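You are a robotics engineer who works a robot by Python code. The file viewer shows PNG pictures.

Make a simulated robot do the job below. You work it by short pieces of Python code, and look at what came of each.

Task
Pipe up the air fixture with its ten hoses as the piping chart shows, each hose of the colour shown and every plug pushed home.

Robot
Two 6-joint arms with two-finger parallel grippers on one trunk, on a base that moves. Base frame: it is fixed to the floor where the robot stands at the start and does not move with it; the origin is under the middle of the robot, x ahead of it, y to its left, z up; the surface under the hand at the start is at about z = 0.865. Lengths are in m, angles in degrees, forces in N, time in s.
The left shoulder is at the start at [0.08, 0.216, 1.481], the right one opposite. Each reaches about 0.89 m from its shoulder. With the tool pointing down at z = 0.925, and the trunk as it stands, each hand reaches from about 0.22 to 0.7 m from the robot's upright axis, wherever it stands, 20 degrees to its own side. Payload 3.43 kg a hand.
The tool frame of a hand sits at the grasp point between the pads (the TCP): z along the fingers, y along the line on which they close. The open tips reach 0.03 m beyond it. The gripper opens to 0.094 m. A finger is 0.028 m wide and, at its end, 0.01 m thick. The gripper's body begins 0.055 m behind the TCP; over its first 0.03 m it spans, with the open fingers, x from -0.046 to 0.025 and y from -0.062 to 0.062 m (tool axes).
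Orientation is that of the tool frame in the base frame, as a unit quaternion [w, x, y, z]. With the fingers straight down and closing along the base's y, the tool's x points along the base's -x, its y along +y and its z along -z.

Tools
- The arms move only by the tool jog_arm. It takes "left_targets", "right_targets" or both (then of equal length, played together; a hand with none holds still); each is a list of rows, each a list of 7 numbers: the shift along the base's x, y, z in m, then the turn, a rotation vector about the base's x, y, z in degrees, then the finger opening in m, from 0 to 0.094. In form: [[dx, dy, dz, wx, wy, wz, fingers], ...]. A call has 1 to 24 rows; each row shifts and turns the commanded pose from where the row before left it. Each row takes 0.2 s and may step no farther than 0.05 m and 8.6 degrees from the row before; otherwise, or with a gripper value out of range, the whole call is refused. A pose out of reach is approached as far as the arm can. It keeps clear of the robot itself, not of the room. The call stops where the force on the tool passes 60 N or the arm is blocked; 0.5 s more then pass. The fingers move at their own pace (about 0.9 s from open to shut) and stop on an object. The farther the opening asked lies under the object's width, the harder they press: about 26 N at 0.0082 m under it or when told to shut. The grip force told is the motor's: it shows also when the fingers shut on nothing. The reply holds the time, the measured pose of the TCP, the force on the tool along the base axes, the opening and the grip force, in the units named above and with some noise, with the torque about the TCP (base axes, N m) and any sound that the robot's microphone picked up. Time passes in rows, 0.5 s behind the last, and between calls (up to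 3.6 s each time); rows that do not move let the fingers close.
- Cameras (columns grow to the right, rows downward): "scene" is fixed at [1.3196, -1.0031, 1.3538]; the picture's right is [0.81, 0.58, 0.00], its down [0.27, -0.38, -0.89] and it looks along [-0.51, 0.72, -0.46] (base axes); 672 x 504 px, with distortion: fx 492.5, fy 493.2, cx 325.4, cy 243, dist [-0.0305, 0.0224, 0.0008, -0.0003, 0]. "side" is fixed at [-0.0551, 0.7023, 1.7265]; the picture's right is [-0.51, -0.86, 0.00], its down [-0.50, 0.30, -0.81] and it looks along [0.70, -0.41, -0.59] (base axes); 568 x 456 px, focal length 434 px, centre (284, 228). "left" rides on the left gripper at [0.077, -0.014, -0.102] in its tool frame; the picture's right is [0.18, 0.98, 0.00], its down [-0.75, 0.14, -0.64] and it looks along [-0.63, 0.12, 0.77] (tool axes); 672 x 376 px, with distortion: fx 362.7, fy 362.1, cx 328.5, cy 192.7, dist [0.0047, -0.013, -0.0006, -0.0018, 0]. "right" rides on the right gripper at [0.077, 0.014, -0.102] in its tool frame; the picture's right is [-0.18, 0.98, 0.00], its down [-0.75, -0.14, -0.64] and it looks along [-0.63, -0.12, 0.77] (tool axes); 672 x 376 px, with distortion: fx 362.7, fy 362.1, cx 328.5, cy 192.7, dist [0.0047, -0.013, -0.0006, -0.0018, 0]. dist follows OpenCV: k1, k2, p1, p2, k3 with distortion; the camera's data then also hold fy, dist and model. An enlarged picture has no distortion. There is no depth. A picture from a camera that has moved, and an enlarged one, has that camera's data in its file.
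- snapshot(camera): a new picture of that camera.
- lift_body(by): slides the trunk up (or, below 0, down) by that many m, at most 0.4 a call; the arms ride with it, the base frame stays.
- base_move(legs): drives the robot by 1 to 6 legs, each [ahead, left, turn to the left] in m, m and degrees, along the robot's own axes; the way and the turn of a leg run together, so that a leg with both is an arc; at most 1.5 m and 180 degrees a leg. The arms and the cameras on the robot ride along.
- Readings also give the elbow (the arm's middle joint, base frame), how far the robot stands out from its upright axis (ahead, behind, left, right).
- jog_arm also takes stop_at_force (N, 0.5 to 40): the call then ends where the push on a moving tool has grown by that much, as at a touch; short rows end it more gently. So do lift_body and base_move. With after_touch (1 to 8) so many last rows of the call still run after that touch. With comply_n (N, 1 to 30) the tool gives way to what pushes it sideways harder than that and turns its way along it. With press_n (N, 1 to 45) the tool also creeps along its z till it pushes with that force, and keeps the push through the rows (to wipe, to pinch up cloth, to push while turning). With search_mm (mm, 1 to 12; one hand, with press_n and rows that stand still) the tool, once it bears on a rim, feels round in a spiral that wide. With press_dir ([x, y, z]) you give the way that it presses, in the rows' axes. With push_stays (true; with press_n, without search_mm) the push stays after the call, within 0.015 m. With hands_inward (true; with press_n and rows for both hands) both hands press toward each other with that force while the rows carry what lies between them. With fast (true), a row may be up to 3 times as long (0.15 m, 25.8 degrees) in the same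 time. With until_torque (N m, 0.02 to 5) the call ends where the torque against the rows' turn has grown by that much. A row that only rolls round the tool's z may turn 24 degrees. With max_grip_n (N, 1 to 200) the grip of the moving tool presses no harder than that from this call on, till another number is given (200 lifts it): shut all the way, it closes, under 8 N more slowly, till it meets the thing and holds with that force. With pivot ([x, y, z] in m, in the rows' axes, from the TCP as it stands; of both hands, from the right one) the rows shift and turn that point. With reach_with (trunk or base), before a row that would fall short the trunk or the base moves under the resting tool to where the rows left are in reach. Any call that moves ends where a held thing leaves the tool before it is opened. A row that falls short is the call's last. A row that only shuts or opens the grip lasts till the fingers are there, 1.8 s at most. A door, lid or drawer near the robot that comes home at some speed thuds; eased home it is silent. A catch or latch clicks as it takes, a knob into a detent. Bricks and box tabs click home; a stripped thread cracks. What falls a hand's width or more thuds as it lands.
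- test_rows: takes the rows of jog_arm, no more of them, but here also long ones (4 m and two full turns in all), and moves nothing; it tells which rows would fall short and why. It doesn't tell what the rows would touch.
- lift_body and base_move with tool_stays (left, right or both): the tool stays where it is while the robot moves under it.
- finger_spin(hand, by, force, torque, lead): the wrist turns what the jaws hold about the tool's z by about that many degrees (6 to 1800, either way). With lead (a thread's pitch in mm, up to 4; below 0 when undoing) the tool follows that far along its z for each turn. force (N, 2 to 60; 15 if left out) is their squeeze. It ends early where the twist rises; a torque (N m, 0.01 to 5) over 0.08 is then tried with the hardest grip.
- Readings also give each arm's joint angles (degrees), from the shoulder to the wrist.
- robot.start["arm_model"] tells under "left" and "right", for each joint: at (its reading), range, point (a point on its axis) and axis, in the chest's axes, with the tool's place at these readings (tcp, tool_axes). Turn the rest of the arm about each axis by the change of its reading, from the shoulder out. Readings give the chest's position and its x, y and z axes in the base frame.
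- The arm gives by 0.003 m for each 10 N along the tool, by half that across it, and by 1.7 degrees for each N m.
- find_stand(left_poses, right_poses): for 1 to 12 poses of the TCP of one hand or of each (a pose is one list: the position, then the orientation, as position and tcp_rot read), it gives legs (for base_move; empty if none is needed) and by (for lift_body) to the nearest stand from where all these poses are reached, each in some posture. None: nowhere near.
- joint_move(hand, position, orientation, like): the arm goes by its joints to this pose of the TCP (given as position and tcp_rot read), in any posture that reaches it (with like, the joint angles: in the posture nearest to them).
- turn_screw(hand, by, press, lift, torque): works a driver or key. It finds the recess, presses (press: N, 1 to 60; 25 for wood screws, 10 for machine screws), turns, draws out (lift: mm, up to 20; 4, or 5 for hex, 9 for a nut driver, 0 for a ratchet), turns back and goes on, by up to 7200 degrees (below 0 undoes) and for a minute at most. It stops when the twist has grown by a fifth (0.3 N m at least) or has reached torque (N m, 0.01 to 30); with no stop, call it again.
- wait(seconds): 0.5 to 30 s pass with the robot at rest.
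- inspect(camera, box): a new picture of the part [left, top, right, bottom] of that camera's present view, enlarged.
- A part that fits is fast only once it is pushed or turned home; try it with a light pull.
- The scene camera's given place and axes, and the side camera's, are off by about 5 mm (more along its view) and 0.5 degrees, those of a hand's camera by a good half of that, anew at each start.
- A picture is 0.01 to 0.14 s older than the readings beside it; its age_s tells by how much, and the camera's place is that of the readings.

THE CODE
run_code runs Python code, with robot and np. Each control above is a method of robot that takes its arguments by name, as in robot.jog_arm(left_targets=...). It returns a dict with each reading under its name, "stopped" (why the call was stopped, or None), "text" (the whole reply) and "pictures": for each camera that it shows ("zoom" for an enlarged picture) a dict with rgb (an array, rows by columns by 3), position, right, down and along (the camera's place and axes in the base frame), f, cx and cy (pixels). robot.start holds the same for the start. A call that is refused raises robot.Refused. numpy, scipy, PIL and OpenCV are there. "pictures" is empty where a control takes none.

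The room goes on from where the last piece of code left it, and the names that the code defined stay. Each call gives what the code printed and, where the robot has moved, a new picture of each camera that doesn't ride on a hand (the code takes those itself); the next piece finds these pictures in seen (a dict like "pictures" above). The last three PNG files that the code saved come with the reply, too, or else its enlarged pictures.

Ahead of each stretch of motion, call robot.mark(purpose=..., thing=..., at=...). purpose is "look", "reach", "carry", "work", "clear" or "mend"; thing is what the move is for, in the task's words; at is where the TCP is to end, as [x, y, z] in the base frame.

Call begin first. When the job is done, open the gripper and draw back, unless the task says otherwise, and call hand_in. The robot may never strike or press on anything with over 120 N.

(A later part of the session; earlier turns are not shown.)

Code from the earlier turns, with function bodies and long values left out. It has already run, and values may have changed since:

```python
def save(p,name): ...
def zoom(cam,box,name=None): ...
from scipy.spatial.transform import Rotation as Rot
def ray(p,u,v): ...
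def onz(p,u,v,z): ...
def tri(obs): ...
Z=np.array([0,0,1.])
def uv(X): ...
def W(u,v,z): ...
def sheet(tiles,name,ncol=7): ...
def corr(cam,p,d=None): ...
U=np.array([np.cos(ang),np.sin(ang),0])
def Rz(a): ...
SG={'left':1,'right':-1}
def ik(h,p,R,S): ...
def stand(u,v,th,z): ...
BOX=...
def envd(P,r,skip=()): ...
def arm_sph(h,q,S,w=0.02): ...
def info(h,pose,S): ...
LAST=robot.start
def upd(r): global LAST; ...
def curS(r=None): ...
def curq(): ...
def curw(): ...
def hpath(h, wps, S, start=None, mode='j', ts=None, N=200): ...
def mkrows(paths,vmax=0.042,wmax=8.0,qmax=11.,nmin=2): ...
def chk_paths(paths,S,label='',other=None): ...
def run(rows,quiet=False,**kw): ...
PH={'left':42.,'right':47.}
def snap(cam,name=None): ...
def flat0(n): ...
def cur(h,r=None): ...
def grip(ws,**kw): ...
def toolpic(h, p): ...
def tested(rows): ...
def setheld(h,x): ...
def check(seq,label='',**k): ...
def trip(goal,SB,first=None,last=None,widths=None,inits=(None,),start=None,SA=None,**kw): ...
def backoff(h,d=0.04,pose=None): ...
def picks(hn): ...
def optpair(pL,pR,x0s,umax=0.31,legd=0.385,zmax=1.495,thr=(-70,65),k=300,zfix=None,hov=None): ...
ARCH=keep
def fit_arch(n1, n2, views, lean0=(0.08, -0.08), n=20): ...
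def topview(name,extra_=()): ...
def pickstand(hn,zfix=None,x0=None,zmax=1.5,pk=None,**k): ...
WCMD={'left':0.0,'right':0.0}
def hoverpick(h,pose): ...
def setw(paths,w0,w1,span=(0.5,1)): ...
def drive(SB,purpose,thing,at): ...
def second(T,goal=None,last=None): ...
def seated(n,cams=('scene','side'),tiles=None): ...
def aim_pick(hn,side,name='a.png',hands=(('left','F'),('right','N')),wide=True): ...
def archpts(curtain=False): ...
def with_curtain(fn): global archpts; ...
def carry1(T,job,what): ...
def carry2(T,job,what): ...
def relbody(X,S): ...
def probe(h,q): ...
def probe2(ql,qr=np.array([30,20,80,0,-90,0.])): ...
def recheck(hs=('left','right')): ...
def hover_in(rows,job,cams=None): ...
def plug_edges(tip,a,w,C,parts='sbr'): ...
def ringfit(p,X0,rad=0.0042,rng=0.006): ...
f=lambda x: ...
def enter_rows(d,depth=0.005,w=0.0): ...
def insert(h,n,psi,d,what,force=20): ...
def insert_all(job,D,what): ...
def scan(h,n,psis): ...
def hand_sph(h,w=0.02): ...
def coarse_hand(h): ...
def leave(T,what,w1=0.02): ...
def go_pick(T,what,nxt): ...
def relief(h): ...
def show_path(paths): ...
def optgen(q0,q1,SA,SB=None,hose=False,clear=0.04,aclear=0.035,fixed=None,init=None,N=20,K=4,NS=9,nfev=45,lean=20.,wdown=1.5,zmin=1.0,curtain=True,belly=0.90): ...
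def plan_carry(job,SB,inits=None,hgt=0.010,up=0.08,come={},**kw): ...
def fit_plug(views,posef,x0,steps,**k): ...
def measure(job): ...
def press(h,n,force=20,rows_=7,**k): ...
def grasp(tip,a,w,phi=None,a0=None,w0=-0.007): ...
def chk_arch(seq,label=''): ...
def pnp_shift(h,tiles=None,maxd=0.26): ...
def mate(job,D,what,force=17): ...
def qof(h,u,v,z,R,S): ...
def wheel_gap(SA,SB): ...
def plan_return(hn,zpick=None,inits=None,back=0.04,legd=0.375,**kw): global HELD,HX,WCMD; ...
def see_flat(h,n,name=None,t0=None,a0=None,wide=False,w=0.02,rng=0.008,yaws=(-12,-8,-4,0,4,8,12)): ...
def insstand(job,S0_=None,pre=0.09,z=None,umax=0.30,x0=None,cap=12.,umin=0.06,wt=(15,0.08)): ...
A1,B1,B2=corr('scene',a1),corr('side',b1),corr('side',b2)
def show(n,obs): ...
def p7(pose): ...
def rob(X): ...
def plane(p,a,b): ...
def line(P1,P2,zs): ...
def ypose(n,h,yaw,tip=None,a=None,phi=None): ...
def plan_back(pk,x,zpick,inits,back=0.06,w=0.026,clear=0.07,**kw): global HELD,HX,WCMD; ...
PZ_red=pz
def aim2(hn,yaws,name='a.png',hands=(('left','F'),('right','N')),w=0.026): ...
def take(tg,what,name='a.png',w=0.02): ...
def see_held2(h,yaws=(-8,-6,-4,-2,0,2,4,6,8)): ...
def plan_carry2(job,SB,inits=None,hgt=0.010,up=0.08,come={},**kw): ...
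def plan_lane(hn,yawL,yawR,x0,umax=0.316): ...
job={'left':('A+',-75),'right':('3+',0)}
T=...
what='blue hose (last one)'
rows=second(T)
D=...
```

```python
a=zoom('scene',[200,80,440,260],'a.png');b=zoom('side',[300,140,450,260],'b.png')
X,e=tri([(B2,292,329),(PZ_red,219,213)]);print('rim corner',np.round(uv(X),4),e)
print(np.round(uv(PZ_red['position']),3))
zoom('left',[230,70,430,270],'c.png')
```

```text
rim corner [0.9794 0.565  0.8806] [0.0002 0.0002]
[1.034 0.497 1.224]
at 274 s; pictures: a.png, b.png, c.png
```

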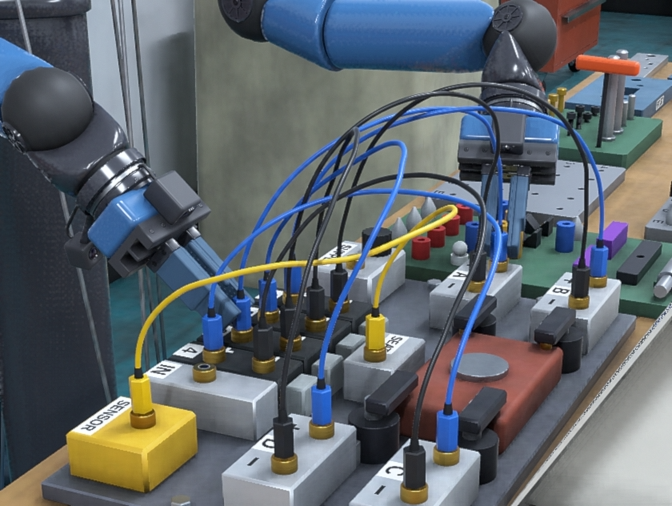

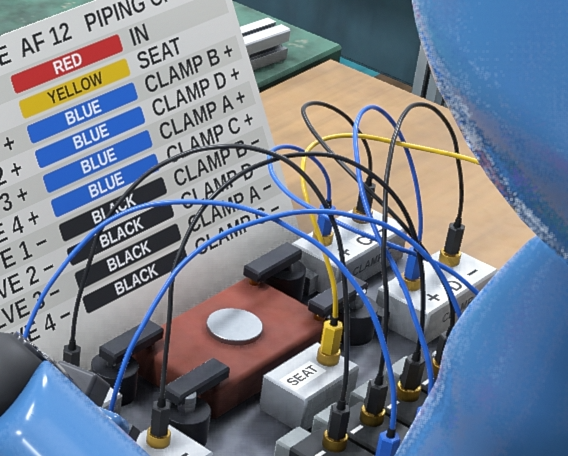

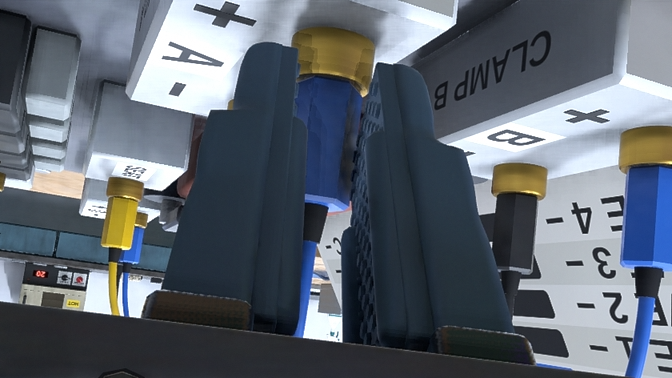

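```python
p=zoom('left',[230,70,430,270]);q=toolpic('left',p)
for nm,px in dict(tip_in=(297,48),tip_out=(250,47),mid_out=(240,70),step_in=(234,108),step_out=(210,110),out2=(195,175),out3=(165,290),r_tip_in=(378,64),r_tip_out=(420,72),r_step_in=(434,138),r_step_out=(465,150),r_out3=(510,325)).items():
    o,r=ray(q,*px);X=o+r*(0.014-o[0])/r[0];print(nm,np.round(X*1000,1))
A_=corr('scene',a);Bs=corr('side',b)
ARCH['b4']=fit_arch('3+','A+',[(A_,[(242,270),(250,235),(275,190),(320,150),(370,124),(420,110),(465,110),(490,130),(500,175)]),(Bs,[(120,385),(135,335),(170,280),(220,238),(280,215),(340,211),(400,230),(445,265),(475,292)])],lean0=(-0.03,))
topview('a.png')
PH['left']=45;BOX['tray']=([0.825,0.563,0.85],[0.981,0.8,0.881])
def rot_about(pose,c,axis,deg):
    Rr=Rot.from_rotvec(np.array(axis)*np.radians(deg)).as_matrix();return c+Rr@(pose[0]-c),Rr@pose[1]
tF,aF=flat0('rF');pkL=grasp(tF+U*0.011,aF,Z,45);pkR=ypose('rN','right',0)
for u,v,t in ((0.338,0.35,0),(0.338,0.30,0),(0.338,0.27,0),(0.338,0.30,-6)):
    for z in (1.27,1.30,1.33):
        S=stand(u,v,t,z);print(u,v,t,z,'|',info('left',pkL,S),'|',info('right',pkR,S))
```

```text
tip_in [14.  -8.4 30. ]
tip_out [ 14.  -17.7  26.8]
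mid_out [ 14.  -18.6  16.6]
step_in [ 14.  -18.2   2.7]
step_out [ 14.  -22.1   0.8]
out2 [ 14.  -21.7 -17.9]
out3 [ 14.  -21.7 -41.8]
r_tip_in [14.   8.3 29.1]
r_tip_out [14.  17.2 28.7]
r_step_in [14.  17.1  3.4]
r_step_out [14.  22.5  1. ]
r_out3 [ 14.   22.1 -40.2]
3+ A+ cost 52.8 [[0.577, -0.282, 0.949], [0.586, -0.289, 0.994], [0.607, -0.281, 1.034], [0.635, -0.257, 1.062], [0.663, -0.224, 1.08], [0.688, -0.185, 1.086], [0.706, -0.142, 1.082], [0.719, -0.101, 1.064], [0.723, -0.066, 1.032], [0.72, -0.041, 0.993], [0.716, -0.025, 0.949]]
0.338 0.35 0 1.27 | [ -10   46   47  -45 -101  -84] m=14 env Tkey 0.004 body 0.113 | [ -12   46   48  -43 -101  -85] m=14 env pegs 0.044 body 0.112
0.338 0.35 0 1.3 | [-10  47  39 -44 -96 -79] m=17 env masterT 0.016 body 0.113 | [-12  47  41 -42 -96 -80] m=19 env table 0.047 body 0.112
0.338 0.35 0 1.33 | [-10  51  27 -44 -90 -73] m=5 env masterT 0.016 body 0.114 | [-12  49  31 -42 -91 -75] m=9 env table 0.047 body 0.113
0.338 0.3 0 1.27 | [ -6  44  50 -45 -99 -88] m=16 env masterT 0.009 body 0.115 | [ -17   50   41  -42 -102  -79] m=13 env table 0.047 body 0.111
0.338 0.3 0 1.3 | [ -6  45  43 -45 -94 -84] m=21 env masterT 0.016 body 0.115 | [-17  51  32 -41 -96 -74] m=10 env table 0.047 body 0.111
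0.338 0.3 0 1.33 | [ -6  47  34 -45 -89 -79] m=12 env masterT 0.016 body 0.115 | unreach
0.338 0.27 0 1.27 | [ -3  44  51 -45 -97 -90] m=18 env masterT 0.009 body 0.116 | [ -20   53   35  -41 -101  -75] m=13 env table 0.047 body 0.110
0.338 0.27 0 1.3 | [ -3  45  45 -45 -93 -86] m=22 env masterT 0.016 body 0.116 | [-20  58  20 -40 -93 -68] m=-2 env table 0.047 body 0.110
0.338 0.27 0 1.33 | [ -3  46  35 -45 -87 -81] m=13 env masterT 0.016 body 0.116 | unreach
0.338 0.3 -6 1.27 | [   1   39   60  -46 -101  -92] m=14 env masterT -0.000 body 0.116 | unreach
0.338 0.3 -6 1.3 | [  1  39  55 -45 -97 -88] m=18 env masterT 0.011 body 0.116 | unreach
0.338 0.3 -6 1.33 | [  1  40  48 -45 -93 -84] m=22 env masterT 0.016 body 0.116 | unreach
at 274 s; pictures: a.png
```

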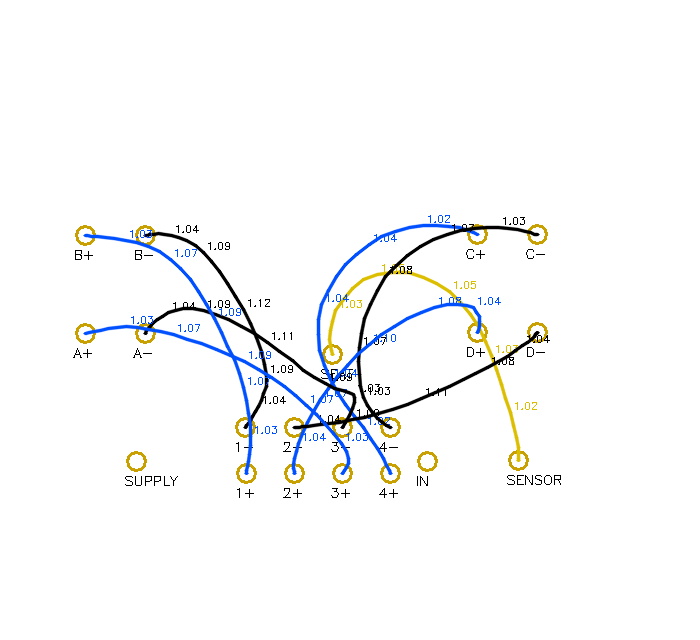

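```python
WL=0.022
def redpose(tip,a,du,zc,lean):
    # left hand with its near finger's inner face du outward of the plug's axis and its lowest corner at height zc
    s=np.cross(a,Z);s*=np.sign(s@U);p,R=grasp(tip+s*(du+WL/2),a,Z,PH['left']);c=p+R@[-0.014,0,0.03]-s*WL/2;dz=Z*(zc-c[2])
    return rot_about((p+dz,R),c+dz,np.cross(Z,s),lean)
def redpath(tip,a): return [redpose(tip,a,*k) for k in ((-0.0052,0.885,6),(-0.0052,0.8628,6),(-0.0008,0.8605,6),(0.0050,0.8565,3),(0.0022,0.8507,0))]
RP=redpath(tF,aF);S=stand(0.338,0.33,0,1.30)
for p in RP:
    Pf=lambda x,y,z:np.round(uv(p[0]+p[1]@[x,y,z]),4);sg=-np.sign(p[1][:,1]@U)
    print(info('left',p,S),'| outer corner',Pf(-.014,sg*(WL/2+.0103),.03),'step',Pf(-.014,sg*(WL/2+.0147),.002),'far corner',Pf(-.014,-sg*(WL/2+.0103),.03))
print(info('right',pkR,S),info('right',hoverpick('right',pkR),S))
z=curS()[3];ZR=1.30;SB=stand(0.338,0.33,0,z);HELD={'left':None,'right':None};HX={'left':None,'right':None}
hv={'left':(RP[0][0]+Z*(z-ZR),RP[0][1]),'right':(hoverpick('right',pkR)[0]+Z*(z-ZR),pkR[1])}
keepW=dict(WCMD);WCMD={'left':WL,'right':WL}
T=trip(hv,SB,first={h:backoff(h,0.06) for h in SG},clear=0.075,aclear=0.045,NS=17,inits=[{'left':np.array([30,15,115,0,-90,-85.]),'right':np.array([-20,20,100,-10,-75,-60.])},{'left':np.array([10,25,105,-20,-90,-85.]),'right':np.array([-20,0,110,0,-75,-40.])}])
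WCMD=keepW;T['pk']={'left':RP[-1],'right':pkR};T['dz']=ZR-z
```

```text
[  -8   49   42  -44 -102  -88] m=13 env masterT 0.027 body 0.115 | outer corner [0.9834 0.6123 0.8861] step [0.9817 0.5924 0.9062] far corner [1.0257 0.6135 0.8816]
[ -8  50  35 -44 -98 -84] m=13 env masterT 0.019 body 0.115 | outer corner [0.9834 0.6123 0.8639] step [0.9817 0.5924 0.884 ] far corner [1.0257 0.6135 0.8594]
[ -8  52  31 -43 -96 -82] m=9 env masterT 0.022 body 0.115 | outer corner [0.9878 0.6124 0.8616] step [0.9861 0.5925 0.8817] far corner [1.0301 0.6137 0.8571]
[ -8  51  33 -44 -95 -81] m=11 env masterT 0.023 body 0.115 | outer corner [0.9935 0.6126 0.857 ] step [0.9908 0.5927 0.877 ] far corner [1.0361 0.6138 0.8548]
[ -8  47  40 -44 -95 -81] m=18 env masterT 0.018 body 0.114 | outer corner [0.9907 0.6125 0.8507] step [0.9869 0.5926 0.8705] far corner [1.0333 0.6138 0.8507]
[-14  48  38 -42 -97 -78] m=16 env table 0.047 body 0.112 [ -16   49   41  -42 -101  -79] m=14 env masterT 0.057 body 0.111
cost 2.58
arms 1 left arm 0.016 pegs@0.0; left fing -0.001 AB@0.0; left body 0.107 @0.76; left marg 12.164 @1.0; right arm 0.060 front@0.0; right fing -0.001 front@0.0; right body 0.103 @0.2; right marg 33.556 @0.0 | hands 0.257@0.0 | span 0.292..0.473
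   arches  left b4 0.003@0.02; right b4 0.003@0.02; left b4 0.022@0.2; right b4 0.023@0.2
left [[0.715, -0.024, 0.9], [0.71, -0.005, 0.92], [0.705, 0.012, 0.948], [0.699, 0.003, 0.993], [0.692, -0.009, 1.014], [0.686, -0.019, 1.02], [0.682, -0.03, 1.026]] axis [ 0.58  0.4  -0.71]
right [[0.577, -0.282, 0.9], [0.556, -0.282, 0.919], [0.532, -0.289, 0.943], [0.507, -0.338, 0.985], [0.48, -0.39, 1.034], [0.452, -0.44, 1.092], [0.422, -0.487, 1.156]] axis [-0.26 -0.8  -0.54]
drive left arm 0.093 Tkey@0.88; left fing 0.095 masterT@0.71; left body 0.108 @0.79; left marg 12.164 @0.0; right arm 0.153 pegs@0.88; right fing 0.079 chart@0.75; right body 0.106 @0.46; right marg 35.367 @0.0 | hands 0.301@0.0 | span 0.473..0.473
   arches  all over 0.03
  leg [ 0.157  0.323 52.749] umax 0.338 leg dist 1.002
arms 2 left arm 0.079 Tkey@0.29; left fing 0.102 chart2@0.0; left body 0.108 @0.0; left marg 8.036 @0.47; right arm 0.153 pegs@0.0; right fing 0.142 chart@1.0; right body 0.106 @0.0; right marg 14.256 @1.0 | hands 0.071@1.0 | span 0.442..0.473
   arches  all over 0.03
left [[0.83, 0.733, 1.026], [0.865, 0.723, 1.026], [0.897, 0.71, 1.029], [0.928, 0.694, 1.033], [0.957, 0.677, 1.036], [0.983, 0.66, 1.041], [1.004, 0.643, 1.049]] axis [-0.03  1.   -0.  ]
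right [[1.036, 0.249, 1.156], [1.039, 0.221, 1.125], [1.039, 0.195, 1.098], [1.036, 0.171, 1.077], [1.03, 0.148, 1.06], [1.022, 0.126, 1.048], [1.012, 0.106, 1.04]] axis [ 0.02 -1.   -0.  ]
rows 12 12
at 274 s; pictures: none, as the robot has not moved
```

```python
ok=leave(T,'blue hose (last one)',w1=WL) and drive(T['SB'],'reach','red hose',pkR[0])
if ok:
    rows=second(T)
    if rows is not None:
        r=run(rows,quiet=True);print('hover',r['stopped'],r['left_contact_force'],r['right_contact_force'],curS()[3],{h:np.round(uv(cur(h)[0]-T['goal'][h][0])*1000,1) for h in SG})
        dz=float(RP[0][0][2]-cur('left')[0][2]);S=curS();qs=curq()
        check([((S[0],S[1],S[2],S[3]+dz*s),qs,curw()) for s in np.linspace(0,1,12)],'trunk');print(dz)
        S1=(S[0],S[1],S[2],S[3]+dz)
        for p in RP: P_,r_,_,_=arm_sph('left',ik('left',*p,S1)[0],S1);print(info('left',p,S1),round(envd(P_,r_)['Tkey'],3))
        save(snap('left'),'b.png');save(snap('right'),'c.png')
```

```text
rows 12 every row is in reach
preload [[0.0, -3.7, 11.5], [-1.8, 3.8, 15.6]]
forces [0.8, 0.4, -0.4] [-0.4, 0.1, 0.0] [] {'left': array([ 2.9, -0.7, -4. ]), 'right': array([ 0.6, -1.4, -5. ])}
drive left arm 0.091 Tkey@0.88; left fing 0.090 masterT@0.67; left body 0.108 @0.83; left marg 12.700 @0.0; right arm 0.149 pegs@0.88; right fing 0.075 chart@0.75; right body 0.106 @0.0; right marg 35.700 @0.0 | hands 0.299@1.0 | span 0.475..0.475
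   arches  all over 0.03
  leg [ 0.154  0.324 52.741] umax 0.338 leg dist 1.0
landed [0.333 0.329 1.174 1.459] aim [0.338 0.33  0.    1.458] None []
cost 1.43
arms left arm 0.083 Tkey@0.29; left fing 0.095 chart2@0.0; left body 0.108 @0.0; left marg 8.079 @0.45; right arm 0.151 pegs@0.0; right fing 0.142 chart@1.0; right body 0.106 @0.0; right marg 14.244 @0.9 | hands 0.071@1.0 | span 0.436..0.474
   arches  all over 0.03
left [[0.819, 0.742, 1.024], [0.856, 0.728, 1.022], [0.892, 0.711, 1.023], [0.927, 0.694, 1.026], [0.959, 0.676, 1.031], [0.984, 0.659, 1.039], [1.004, 0.643, 1.049]] axis [-0.03  1.   -0.  ]
right [[1.032, 0.26, 1.15], [1.035, 0.234, 1.123], [1.035, 0.207, 1.1], [1.033, 0.181, 1.079], [1.028, 0.154, 1.062], [1.02, 0.129, 1.049], [1.012, 0.106, 1.04]] axis [ 0.02 -1.    0.  ]
rows 12 every row is in reach
hover None [0.4, 0.3, -0.2] [0.2, 0.1, -0.3] 1.4578 {'left': array([ 0.4, -1.5, -0.4]), 'right': array([0.4, 0.9, 0.2])}
trunk left arm 0.027 masterT@1.0; left fing 0.008 tray@1.0; left body 0.115 @0.0; left marg 13.600 @0.0; right arm 0.056 masterT@1.0; right fing 0.027 table@1.0; right body 0.111 @0.0; right marg 14.300 @0.0 | hands 0.070@0.0 | span 0.442..0.442
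   arches  all over 0.03
-0.15795879188020623
[  -9   52   35  -44 -100  -85] m=13 env masterT 0.027 body 0.115 0.064
[ -9  55  27 -43 -95 -81] m=5 env masterT 0.019 body 0.115 0.077
[ -9  59  16 -43 -91 -77] m=-6 env masterT 0.022 body 0.116 0.105
[ -9  57  22 -44 -91 -77] m=0 env masterT 0.023 body 0.115 0.088
[-10  50  33 -44 -93 -78] m=11 env masterT 0.018 body 0.114 0.054
at 283 s; pictures: scene, side, b.png, c.png
```

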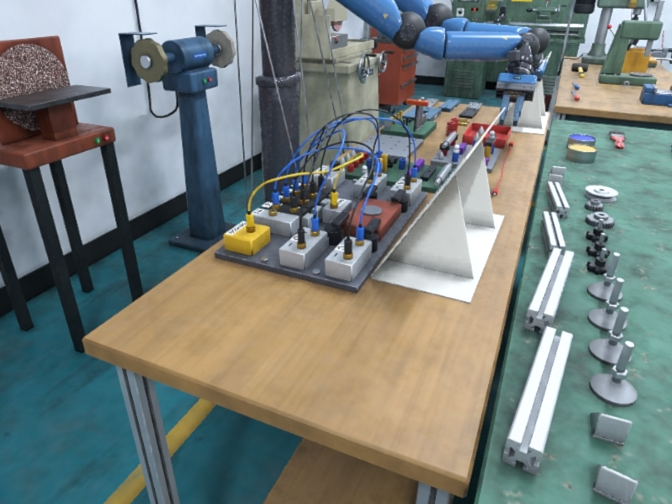

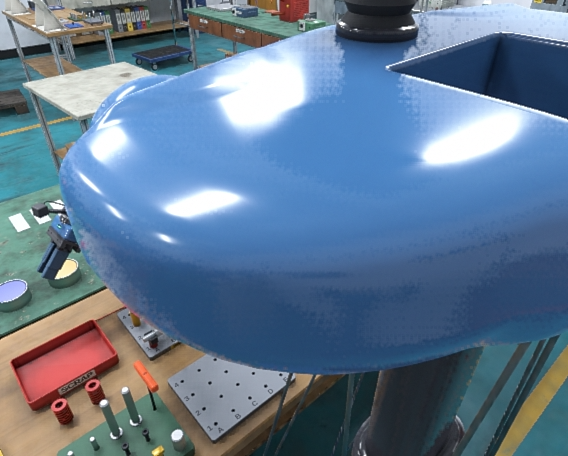

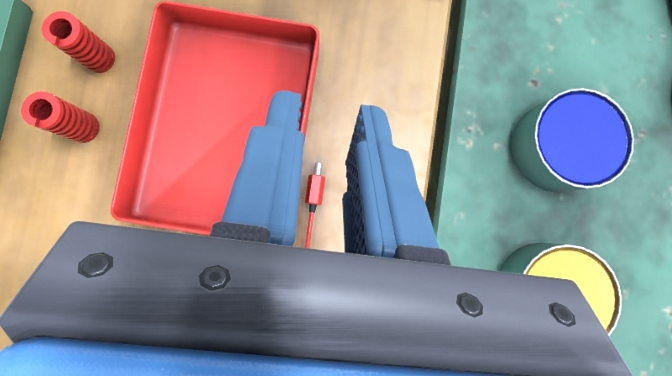

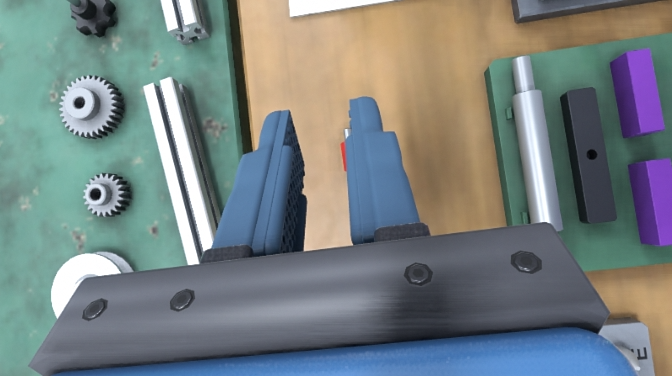

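```python
robot.mark(purpose='reach',thing='red hose',at=[float(a) for a in pkR[0]])
r=upd(robot.lift_body(by=dz-0.002));print(r['stopped'],curS()[3],r['left_contact_force'],r['right_contact_force'],np.round(uv(cur('left')[0]-RP[0][0])*1000,1))
tL,aL,t1=see_flat('left','rF',w=WL);tR,aR_,t2=see_flat('right','rN',w=WL);sheet([t1,t2],'a.png',2)
pl=corr('left',zoom('left',[190,20,470,260],'b.png'));zoom('scene',[400,70,580,205],'c.png')
```

```text
None 1.2993 [0.6, 0.2, 0.4] [-0.3, 0.5, 0.2] [ 0.1 -0.3 -1.6]
left rF seen off [-0.2 -0.6  0. ] yaw 1.0 score 22.5
right rN seen off [-1.3 -0.1  0. ] yaw 0.4 score 23.7
at 286 s; pictures: scene, side, a.png, b.png, c.png
```

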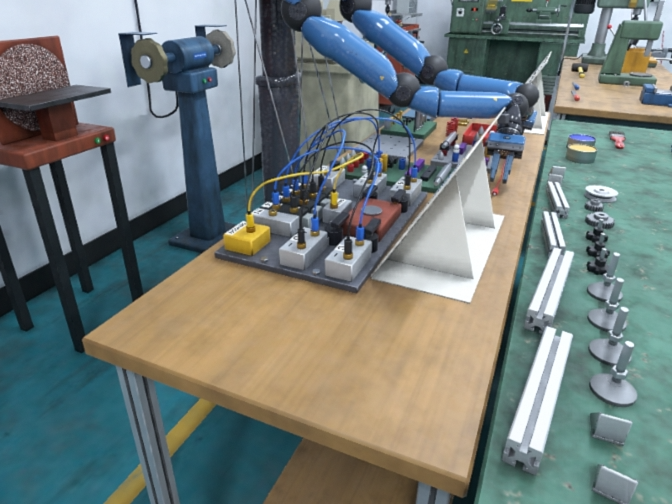

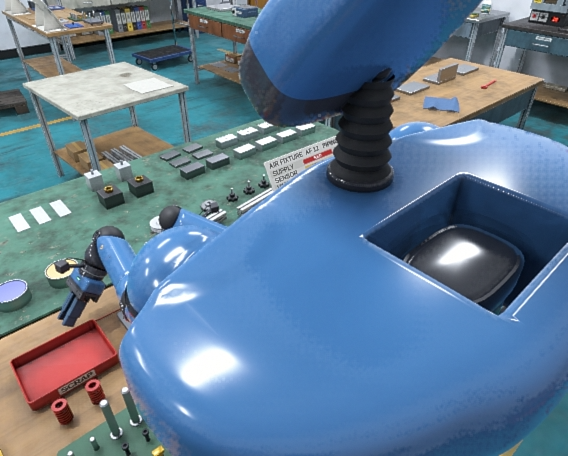

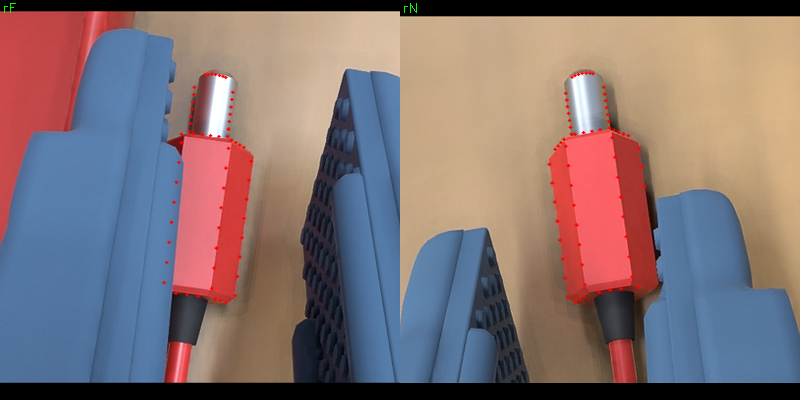

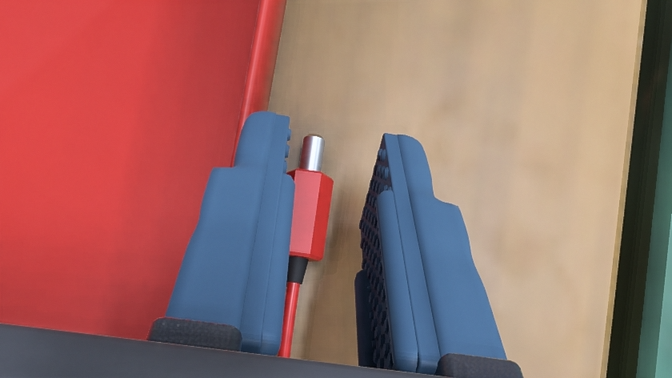

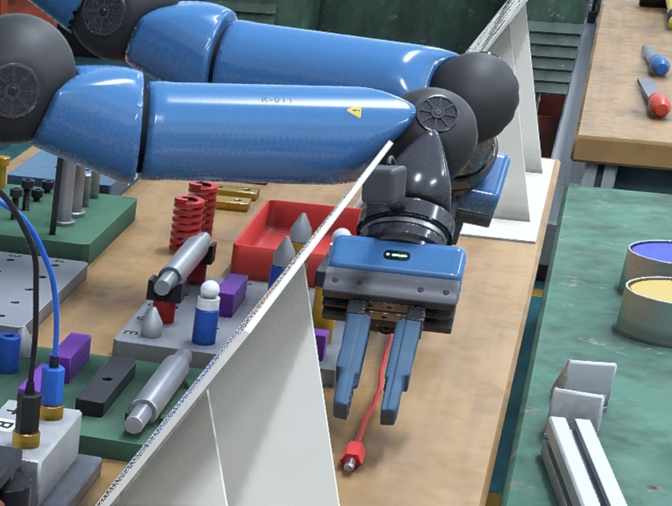

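```python
print('tray foot',[np.round(uv(onz(pl,*q,0.85)),4) for q in [(286,2),(270,108)]],'rim',[np.round(uv(onz(pl,*q,0.8795)),4) for q in [(275,2),(254,100)]],'plug',np.round(uv(tL-aL*0.026),4),LAST['left_width'],LAST['right_width'])
aL=flat0('rF')[1];aR_=flat0('rN')[1]
RP=[redpose(tL,aL,*k) for k in ((-0.0052,0.8628,4),(-0.0008,0.8603,3),(0.0050,0.8565,1.5),(0.0022,0.8510,0))]
tgR=ypose(None,'right',0,tR,aR_);S=curS();hp=hoverpick('right',tgR)
paths={'left':hpath('left',[(*p,WL) for p in RP],S,mode='c',ts=[0,.42,.6,.8,1]),'right':hpath('right',[(tgR[0]+(hp[0]-tgR[0])*0.6,tgR[1],WL),(*tgR,WL)],S,mode='c',ts=[0,.42,1])}
chk_paths(paths,S,'descend');rows=mkrows(paths,vmax=0.0045)
P_=paths['left'];sg=-np.sign(P_['R'][0][:,1]@U)
for i in range(0,200,20): print(np.round(uv(P_['p'][i]+P_['R'][i]@[-.014,sg*(WL/2+.0103),.03]),4),np.round(uv(P_['p'][i]+P_['R'][i]@[-.014,sg*(WL/2+.0147),.002]),4),np.round(P_['q'][i]))
tested(rows)
```

```text
tray foot [array([0.9804, 0.691 , 0.85  ]), array([0.9814, 0.6529, 0.85  ])] rim [array([0.9818, 0.6736, 0.8795]), array([0.9809, 0.6436, 0.8795])] plug [0.9989 0.6165 0.8576] 0.0215 0.0226
descend left arm 0.017 masterT@0.43; left fing 0.003 tray@0.22; left body 0.114 @1.0; left marg 6.903 @0.78; right arm 0.047 table@1.0; right fing 0.003 table@1.0; right body 0.111 @0.0; right marg 14.402 @0.0 | hands 0.070@0.0 | span 0.441..0.465
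   arches  all over 0.03
[0.9834 0.6118 0.8845] [0.9818 0.592  0.9047] [ -9.  53.  35. -44. -99. -85.]
[0.9829 0.6117 0.8775] [0.9811 0.5919 0.8977] [-10.  52.  34. -44. -99. -84.]
[0.9828 0.6117 0.8716] [0.9808 0.5918 0.8918] [-10.  52.  34. -44. -98. -83.]
[0.9829 0.6117 0.867 ] [0.9807 0.5918 0.8872] [-10.  52.  33. -44. -97. -83.]
[0.9831 0.6117 0.8639] [0.9807 0.5918 0.884 ] [-10.  51.  34. -44. -96. -82.]
[0.9846 0.6118 0.8622] [0.982  0.5919 0.8822] [-10.  52.  33. -44. -96. -81.]
[0.9876 0.6119 0.8608] [0.9848 0.592  0.8808] [-10.  52.  32. -44. -95. -81.]
[0.9911 0.612  0.8589] [0.9881 0.5921 0.8788] [-10.  53.  30. -44. -93. -79.]
[0.9933 0.612  0.8567] [0.99   0.5921 0.8766] [-10.  53.  29. -44. -93. -78.]
[0.9928 0.612  0.854 ] [0.9893 0.5921 0.8738] [-10.  52.  31. -44. -93. -78.]
rows 12 every row is in reach
at 286 s; pictures: scene, side
```

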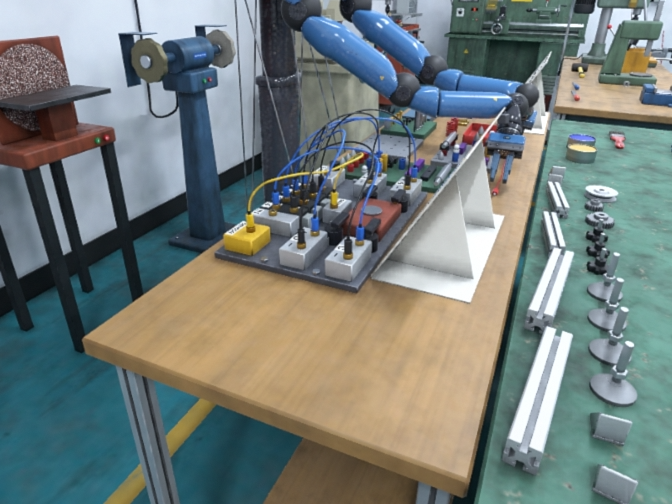

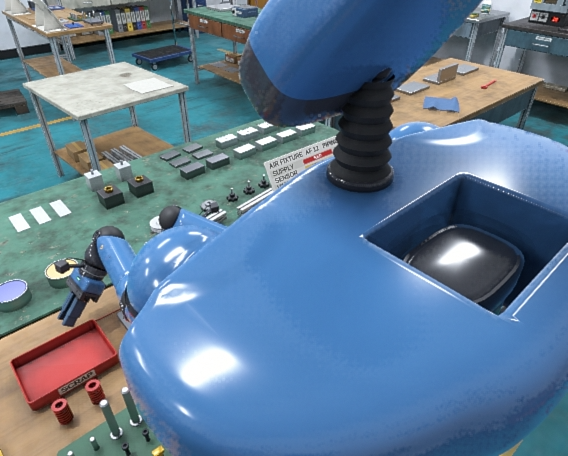

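```python
robot.mark(purpose='reach',thing='red hose',at=[float(a) for a in RP[-1][0]])
r=run(rows,quiet=True,stop_at_force=7)
print(r['stopped'],r['left_contact_force'],r['right_contact_force'],np.round(uv(cur('left')[0]-RP[-1][0])*1000,1),np.round(uv(cur('right')[0]-tgR[0])*1000,1),[l for l in r['text'].split('\n') if 'heard' in l])
sL=np.cross(aL,Z);t_,a_,t1=see_flat('left','rF',t0=tL+sL*0.0132,a0=aL,w=WL);t2_,a2_,t2=see_flat('right','rN',t0=tR,a0=aR_,w=WL);sheet([t1,t2],'a.png',2)
pl=corr('left',zoom('left',[190,20,470,260],'b.png'))
```

```text
t 287.9 stopped stopped in row 8 (left hand): the force on the tool changed by as much as was asked; the commanded pose now lies on the row's line, as far along as the tool got 
   left: uv [1.0078 0.603  0.8947] F [1.4, -0.2, 0.2] w 0.0214 g 0.1 q [-10  52  34 -44 -97 -82] 
   right: uv [1.0116 0.1385 0.897 ] F [0.0, -0.5, -0.5] w 0.0226 g 0.1 q [ -14   48   42  -42 -100  -79] 
   stand [0.3345 0.3305 1.1451 1.2974]
   > left joints allow a turn about the tool's z of: [90.0, -250.0]
   > right joints allow a turn about the tool's z of: [250.0, -90.0]
   > stopped in row 8 (left hand): the force on the tool changed by as much as was asked; the commanded pose now lies on the row's line, as far along as the tool got
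stopped in row 8 (left hand): the force on the tool changed by as much as was asked; the commanded pose now lies on the row's line, as far along as the tool got [1.4, -0.2, 0.2] [0.0, -0.5, -0.5] [-2.9  0.8 11.6] [-0.9 13.3 15. ] []
left rF seen off [-8.8 -0.   0. ] yaw 1.8 score 13.3
right rN seen off [-0.3 -0.6  0. ] yaw 0.3 score 22.5
at 288 s; pictures: scene, side, a.png, b.png
```

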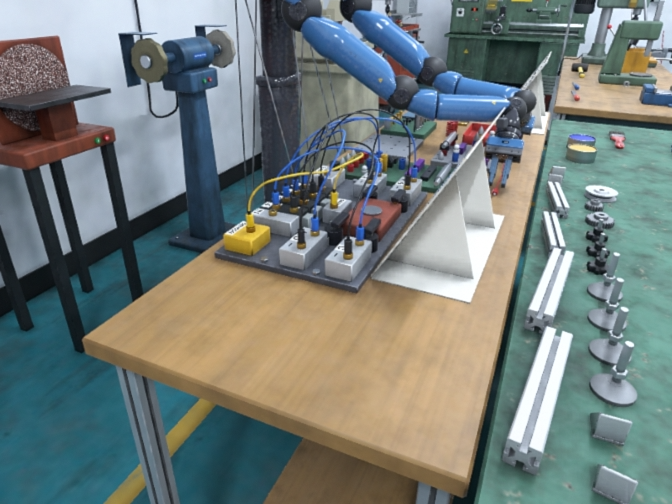

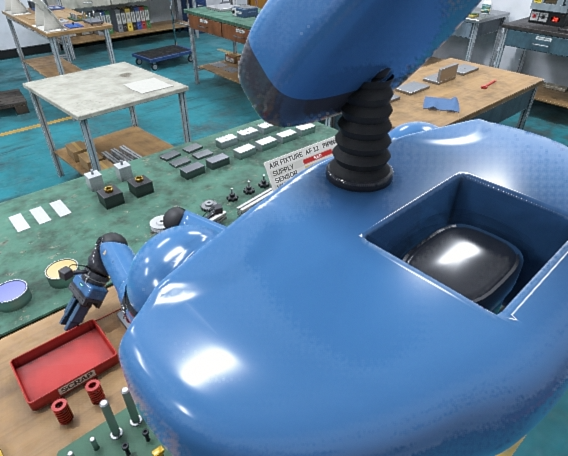

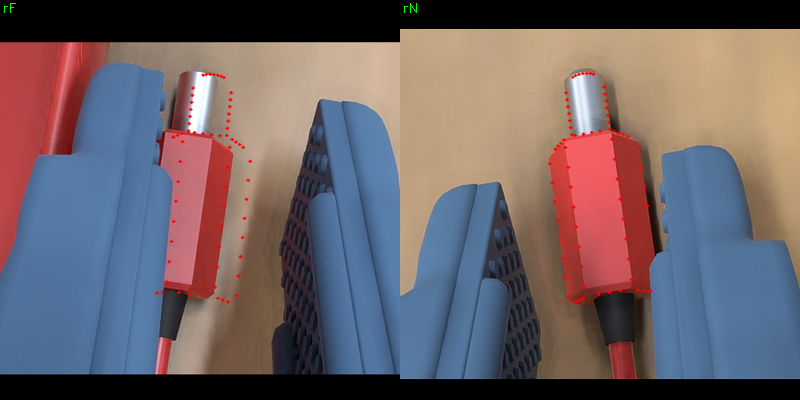

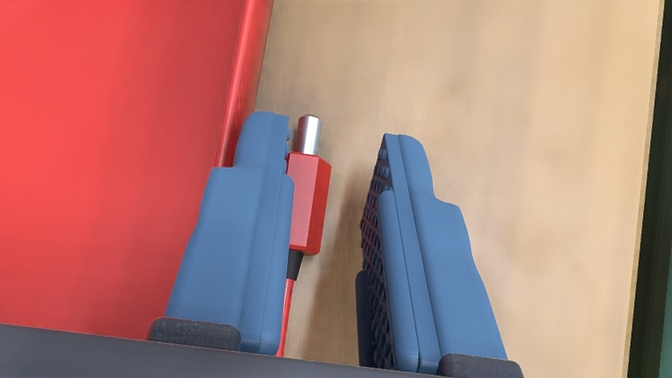

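```python
print('tray foot',[np.round(uv(onz(pl,*q,0.85)),4) for q in [(275,2),(258,108)]],'rim',[np.round(uv(onz(pl,*q,0.8795)),4) for q in [(260,2),(240,100)]])
t_,a_,t1=see_flat('left','rF',t0=tL+sL*0.002,a0=aL,w=WL);sheet([t1],'a.png',1)
p,R=cur('left');print('plug',np.round(uv(t_-a_*0.026),4),'inner corner',np.round(uv(p+R@[-.014,sg*(0.0214/2),.03]),4),'outer',np.round(uv(p+R@[-.014,sg*(0.0214/2+.0103),.03]),4),'step',np.round(uv(p+R@[-.014,sg*(0.0214/2+.0147),.002]),4))
print(r['text']);zoom('side',[0,280,170,416],'c.png')
```

```text
tray foot [array([0.9822, 0.6806, 0.85  ]), array([0.983 , 0.6463, 0.85  ])] rim [array([0.9828, 0.6627, 0.8795]), array([0.9824, 0.6363, 0.8795])]
left rF seen off [-1.1  0.3  0. ] yaw 1.6 score 23.6
plug [1.     0.6168 0.8576] inner corner [0.9958 0.6132 0.8636] outer [0.9856 0.6129 0.8644] step [0.9834 0.5928 0.8843]
time_s: 287.9
left_position: [0.8781, 0.7799, 0.8947]
left_tcp_rot: [-0.324, 0.586, 0.711, 0.214]
left_contact_force: [1.4, -0.2, 0.2]
left_wrist_torque: [0.01, 0.0, 0.0]
left_width: 0.0214
left_grasp_force: 0.1
left_joint angles: [-9.5, 51.5, 0.0, 33.5, -44.2, -96.8, -82.2]
left_elbow: [0.6093, 0.6246, 1.1008]
right_position: [0.9682, 0.3243, 0.897]
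right_tcp_rot: [0.232, 0.722, -0.587, 0.285]
right_contact_force: [0.0, -0.5, -0.5]
right_wrist_torque: [-0.02, 0.01, -0.01]
right_width: 0.0226
right_grasp_force: 0.1
right_joint angles: [-14.2, 47.8, 0.0, 42.4, -42.2, -99.9, -79.4]
right_elbow: [0.655, 0.3218, 1.0828]
left joints allow a turn about the tool's z of: [90.0, -250.0]
right joints allow a turn about the tool's z of: [250.0, -90.0]
trunk travel left (down, up): [-0.631, 0.209]
robot x, y, heading: [0.2649, 0.3866, 11.8]
stands out: [0.739, 0.395, 0.334, 0.37]
chest position: [0.2694, 0.3872, 1.2974]
chest axes: [[0.9786, 0.2056, -0.0007], [-0.2056, 0.9786, 0.0002], [0.0007, 0.0, 1.0]]
stopped in row 8 (left hand): the force on the tool changed by as much as was asked; the commanded pose now lies on the row's line, as far along as the tool got
at 288 s; pictures: a.png, c.png
```

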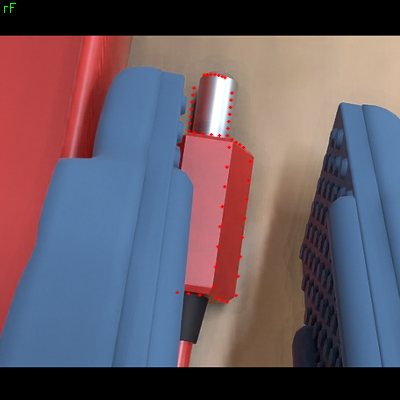

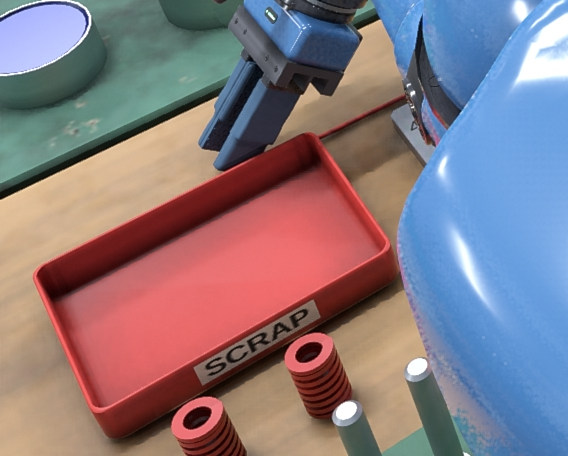

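```python
tL=t_.copy();S=curS()
wp=[redpose(tL,aL,*k) for k in ((-0.0013,0.8612,3),(0.0032,0.8602,1.5),(0.009,0.8598,0))]
pR=cur('right');midR=(tgR[0]+(pR[0]-tgR[0])*0.45,tgR[1],WL)
paths={'left':hpath('left',[(*p,WL) for p in wp],S,mode='c',ts=[0,.3,.62,1]),'right':hpath('right',[midR],S,mode='c')}
rows=mkrows(paths,vmax=0.0045);print(np.round(rows['left'],4))
robot.mark(purpose='work',thing='red hose plug, eased away from the tray',at=[float(a) for a in wp[-1][0]])
r=run(rows,quiet=True,stop_at_force=15)
print(r['stopped'],r['left_contact_force'],r['right_contact_force'],np.round(uv(cur('left')[0]-wp[-1][0])*1000,1),[l for l in r['text'].split('\n') if 'heard' in l])
t_,a_,t1=see_flat('left','rF',t0=tL+sL*0.013,a0=aL,w=WL);sheet([t1],'a.png',1)
pl=corr('left',zoom('left',[190,20,470,260],'b.png'))
```

```text
[[ 0.0007 -0.0002 -0.0011 -0.1064 -0.6172 -0.1247  0.022 ]
 [ 0.0024  0.0001 -0.0013 -0.0183 -1.3585 -0.1653  0.022 ]
 [ 0.0038  0.0009 -0.0004  0.2967 -1.3461  0.      0.022 ]
 [ 0.0026  0.0006 -0.      0.168  -0.7625 -0.      0.022 ]
 [ 0.001   0.0002 -0.      0.0603 -0.2735  0.      0.022 ]]
None [-1.2, -0.4, 3.4] [0.5, -1.0, -0.3] [-3.  -0.6  1.4] []
left rF seen off [-0.3 -0.7  0. ] yaw -4.0 score 23.4
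at 289 s; pictures: scene, side, a.png, b.png
```

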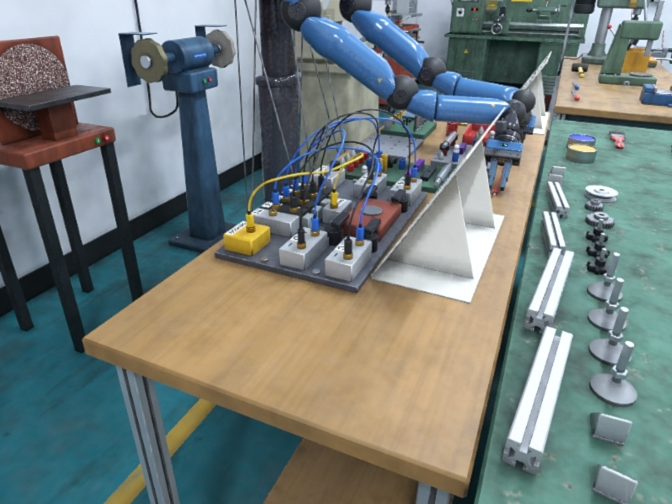

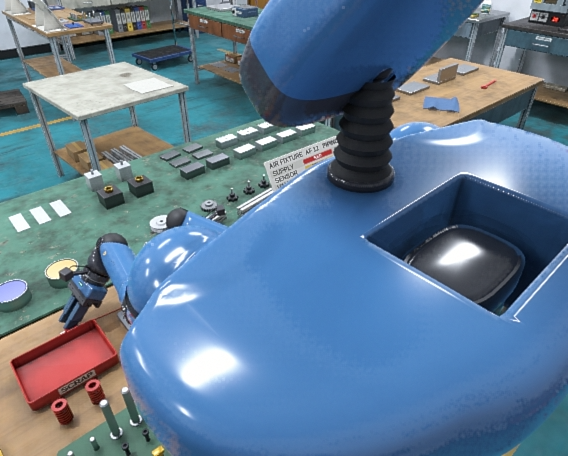

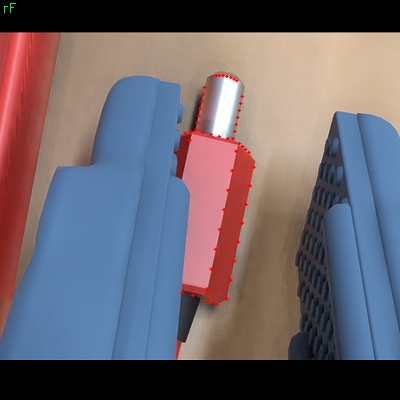

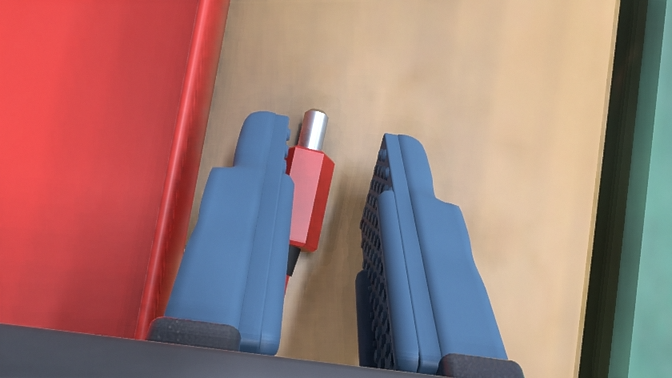

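```python
print('tray foot',[np.round(uv(onz(pl,*q,0.85)),4) for q in [(231,2),(205,140)]],'plug',np.round(uv(t_-a_*0.026),4))
cL=t_-a_*0.026+sL*0.0008;a2=Rz(-1.5)@aL;tgL=grasp(cL+a2*0.026,a2,Z,PH['left']);pL=cur('left');S=curS()
d=tgL[0]-pL[0];print(np.round(uv(d)*1000,1))
dh=d*[1,1,0]
wpL=[(pL[0]+dh*0.35+Z*0.0015,pL[1],WL),(pL[0]+dh*1.0-Z*0.002,tgL[1],WL),(tgL[0]+Z*0.0008-U*0.0004,tgL[1],WL)]
paths={'left':hpath('left',wpL,S,mode='c',ts=[0,.22,.55,1]),'right':hpath('right',[(*tgR,WL)],S,mode='c')}
chk_paths(paths,S,'descend');rows=mkrows(paths,vmax=0.0045)
robot.mark(purpose='reach',thing='red hose',at=[float(a) for a in tgL[0]])
r=run(rows,quiet=True,stop_at_force=10)
print(r['stopped'],r['left_contact_force'],r['right_contact_force'],np.round(uv(cur('left')[0]-tgL[0])*1000,1),np.round(uv(cur('right')[0]-tgR[0])*1000,1),[l for l in r['text'].split('\n') if 'heard' in l])
t3,a3,t1=see_flat('left','rF',t0=t_,a0=a_,w=WL);t4,a4,t2=see_flat('right','rN',t0=tR,a0=aR_,w=WL);sheet([t1,t2],'a.png',2)
for h,t,a in (('left',t3,a3),('right',t4,a4)): print(h,'hand minus ideal grasp',np.round(uv(cur(h)[0]-grasp(t-a*0.026+cur(h)[1][:,2]*[1,1,0]/np.linalg.norm(cur(h)[1][:2,2])*0.026,cur(h)[1][:,2]*[1,1,0],Z,PH[h])[0])*1000,1))
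```

```text
tray foot [array([0.9808, 0.6739, 0.85  ]), array([0.9809, 0.631 , 0.85  ])] plug [1.0102 0.6165 0.8576]
[ -5.7  -0.3 -10.6]
descend left arm 0.016 masterT@1.0; left fing 0.003 tray@1.0; left body 0.114 @0.57; left marg 11.470 @0.0; right arm 0.047 table@1.0; right fing 0.003 table@1.0; right body 0.112 @0.0; right marg 16.688 @0.0 | hands 0.086@0.0 | span 0.459..0.465
   arches  all over 0.03
None [0.2, -0.5, 0.5] [1.1, -0.3, -0.1] [ 1.1 -0.   0.8] [ 1.4 -0.8 -0.7] []
left rF seen off [1.4 0.3 0. ] yaw -0.2 score 22.2
right rN seen off [ 0.3 -0.6  0. ] yaw 0.3 score 22.8
left hand minus ideal grasp [ 0.7 -0.3  0.8]
right hand minus ideal grasp [ 1.2 -0.2 -0.7]
at 291 s; pictures: scene, side, a.png
```

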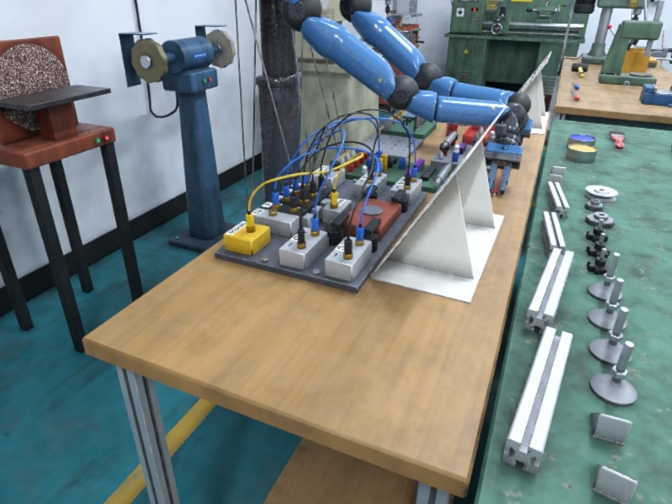

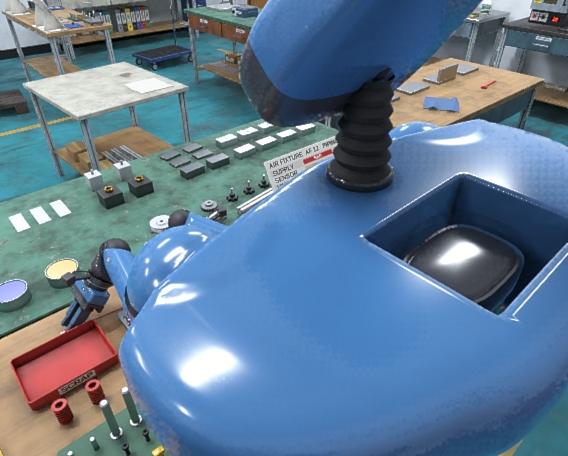

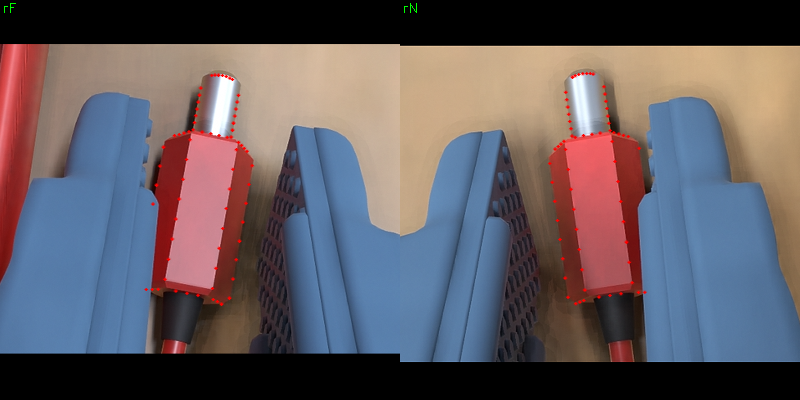

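```python
r=grip({h:0.0 for h in SG},quiet=True);print('grip',[(r[h+'_width'],r[h+'_grasp_force'],r[h+'_contact_force']) for h in SG])
xl,t1=see_held2('left',yaws=(-4,-2,0,2,4));xr,t2=see_held2('right',yaws=(-4,-2,0,2,4));sheet([t1,t2],'a.png',2)
for h,x in (('left',xl),('right',xr)): setheld(h,[x[0],x[1]*.5,x[2],np.clip(x[3]*.3,-.0005,.0005),x[4]*0.5,x[5]])
scan('left','SUPPLY',(-75,-60,-45,-30,-15,0,15));scan('right','IN',(-15,0,15,30,45))
S=curS();DZ=0.16;SU=(S[0],S[1],S[2],S[3]+DZ)
for job in ({'left':('SUPPLY',-30),'right':('IN',15)},{'left':('SUPPLY',-15),'right':('IN',15)}):
    Si=insstand(job,S0_=SU,x0=([.1,-.1,-.1],[.1,0,-.3],[.1,-.2,0.]),cap=20,wt=(6,0.04))
```

```text
grip [(0.0147, 26.3, [0.7, 0.0, -0.2]), (0.0144, 25.4, [0.2, -0.7, 0.0])]
left held: along 0.2 w -0.9 y 0.0 mm pitch 2.0 yaw 1.6 roll 1 score 23.3
right held: along -0.7 w 0.1 y 0.0 mm pitch 1.6 yaw 0.4 roll -1 score 22.2
left SUPPLY -75 {} pegs 0.013
left SUPPLY -60 {} pegs 0.028
left SUPPLY -45 {} knob 0.046
left SUPPLY -30 {} knob 0.052
left SUPPLY -15 {} front 0.055
left SUPPLY 0 {} front 0.058
left SUPPLY 15 {} front 0.055
right IN -15 {'b1': 0.003, 'k1': 0.023} front 0.053
right IN 0 {'b1': 0.007, 'k1': 0.027} front 0.056
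right IN 15 {'b1': 0.009, 'k1': 0.031} front 0.053
right IN 30 {'b1': 0.01, 'k1': 0.035} front 0.052
right IN 45 {'y': 0.025, 'b1': 0.012, 'k1': 0.039} front 0.052
stand [0.071 0.027 1.162 1.459]
   left ('SUPPLY', -30) [-40   3  91  -9 -49  12] m=22 env knob 0.053 body 0.099 {}
   right ('IN', 15) [ 42  -1  95  41 -68 -62] m=47 env front 0.052 body 0.104 {'b1': np.float64(0.009)}
stand [ 0.06  -0.018 -3.46   1.459]
   left ('SUPPLY', -15) [-37  -1  95 -22 -54  31] m=25 env front 0.055 body 0.100 {}
   right ('IN', 15) [ 27  -2  96  37 -62 -54] m=51 env front 0.052 body 0.103 {'b1': np.float64(0.009)}
at 292 s; pictures: scene, side, a.png
```

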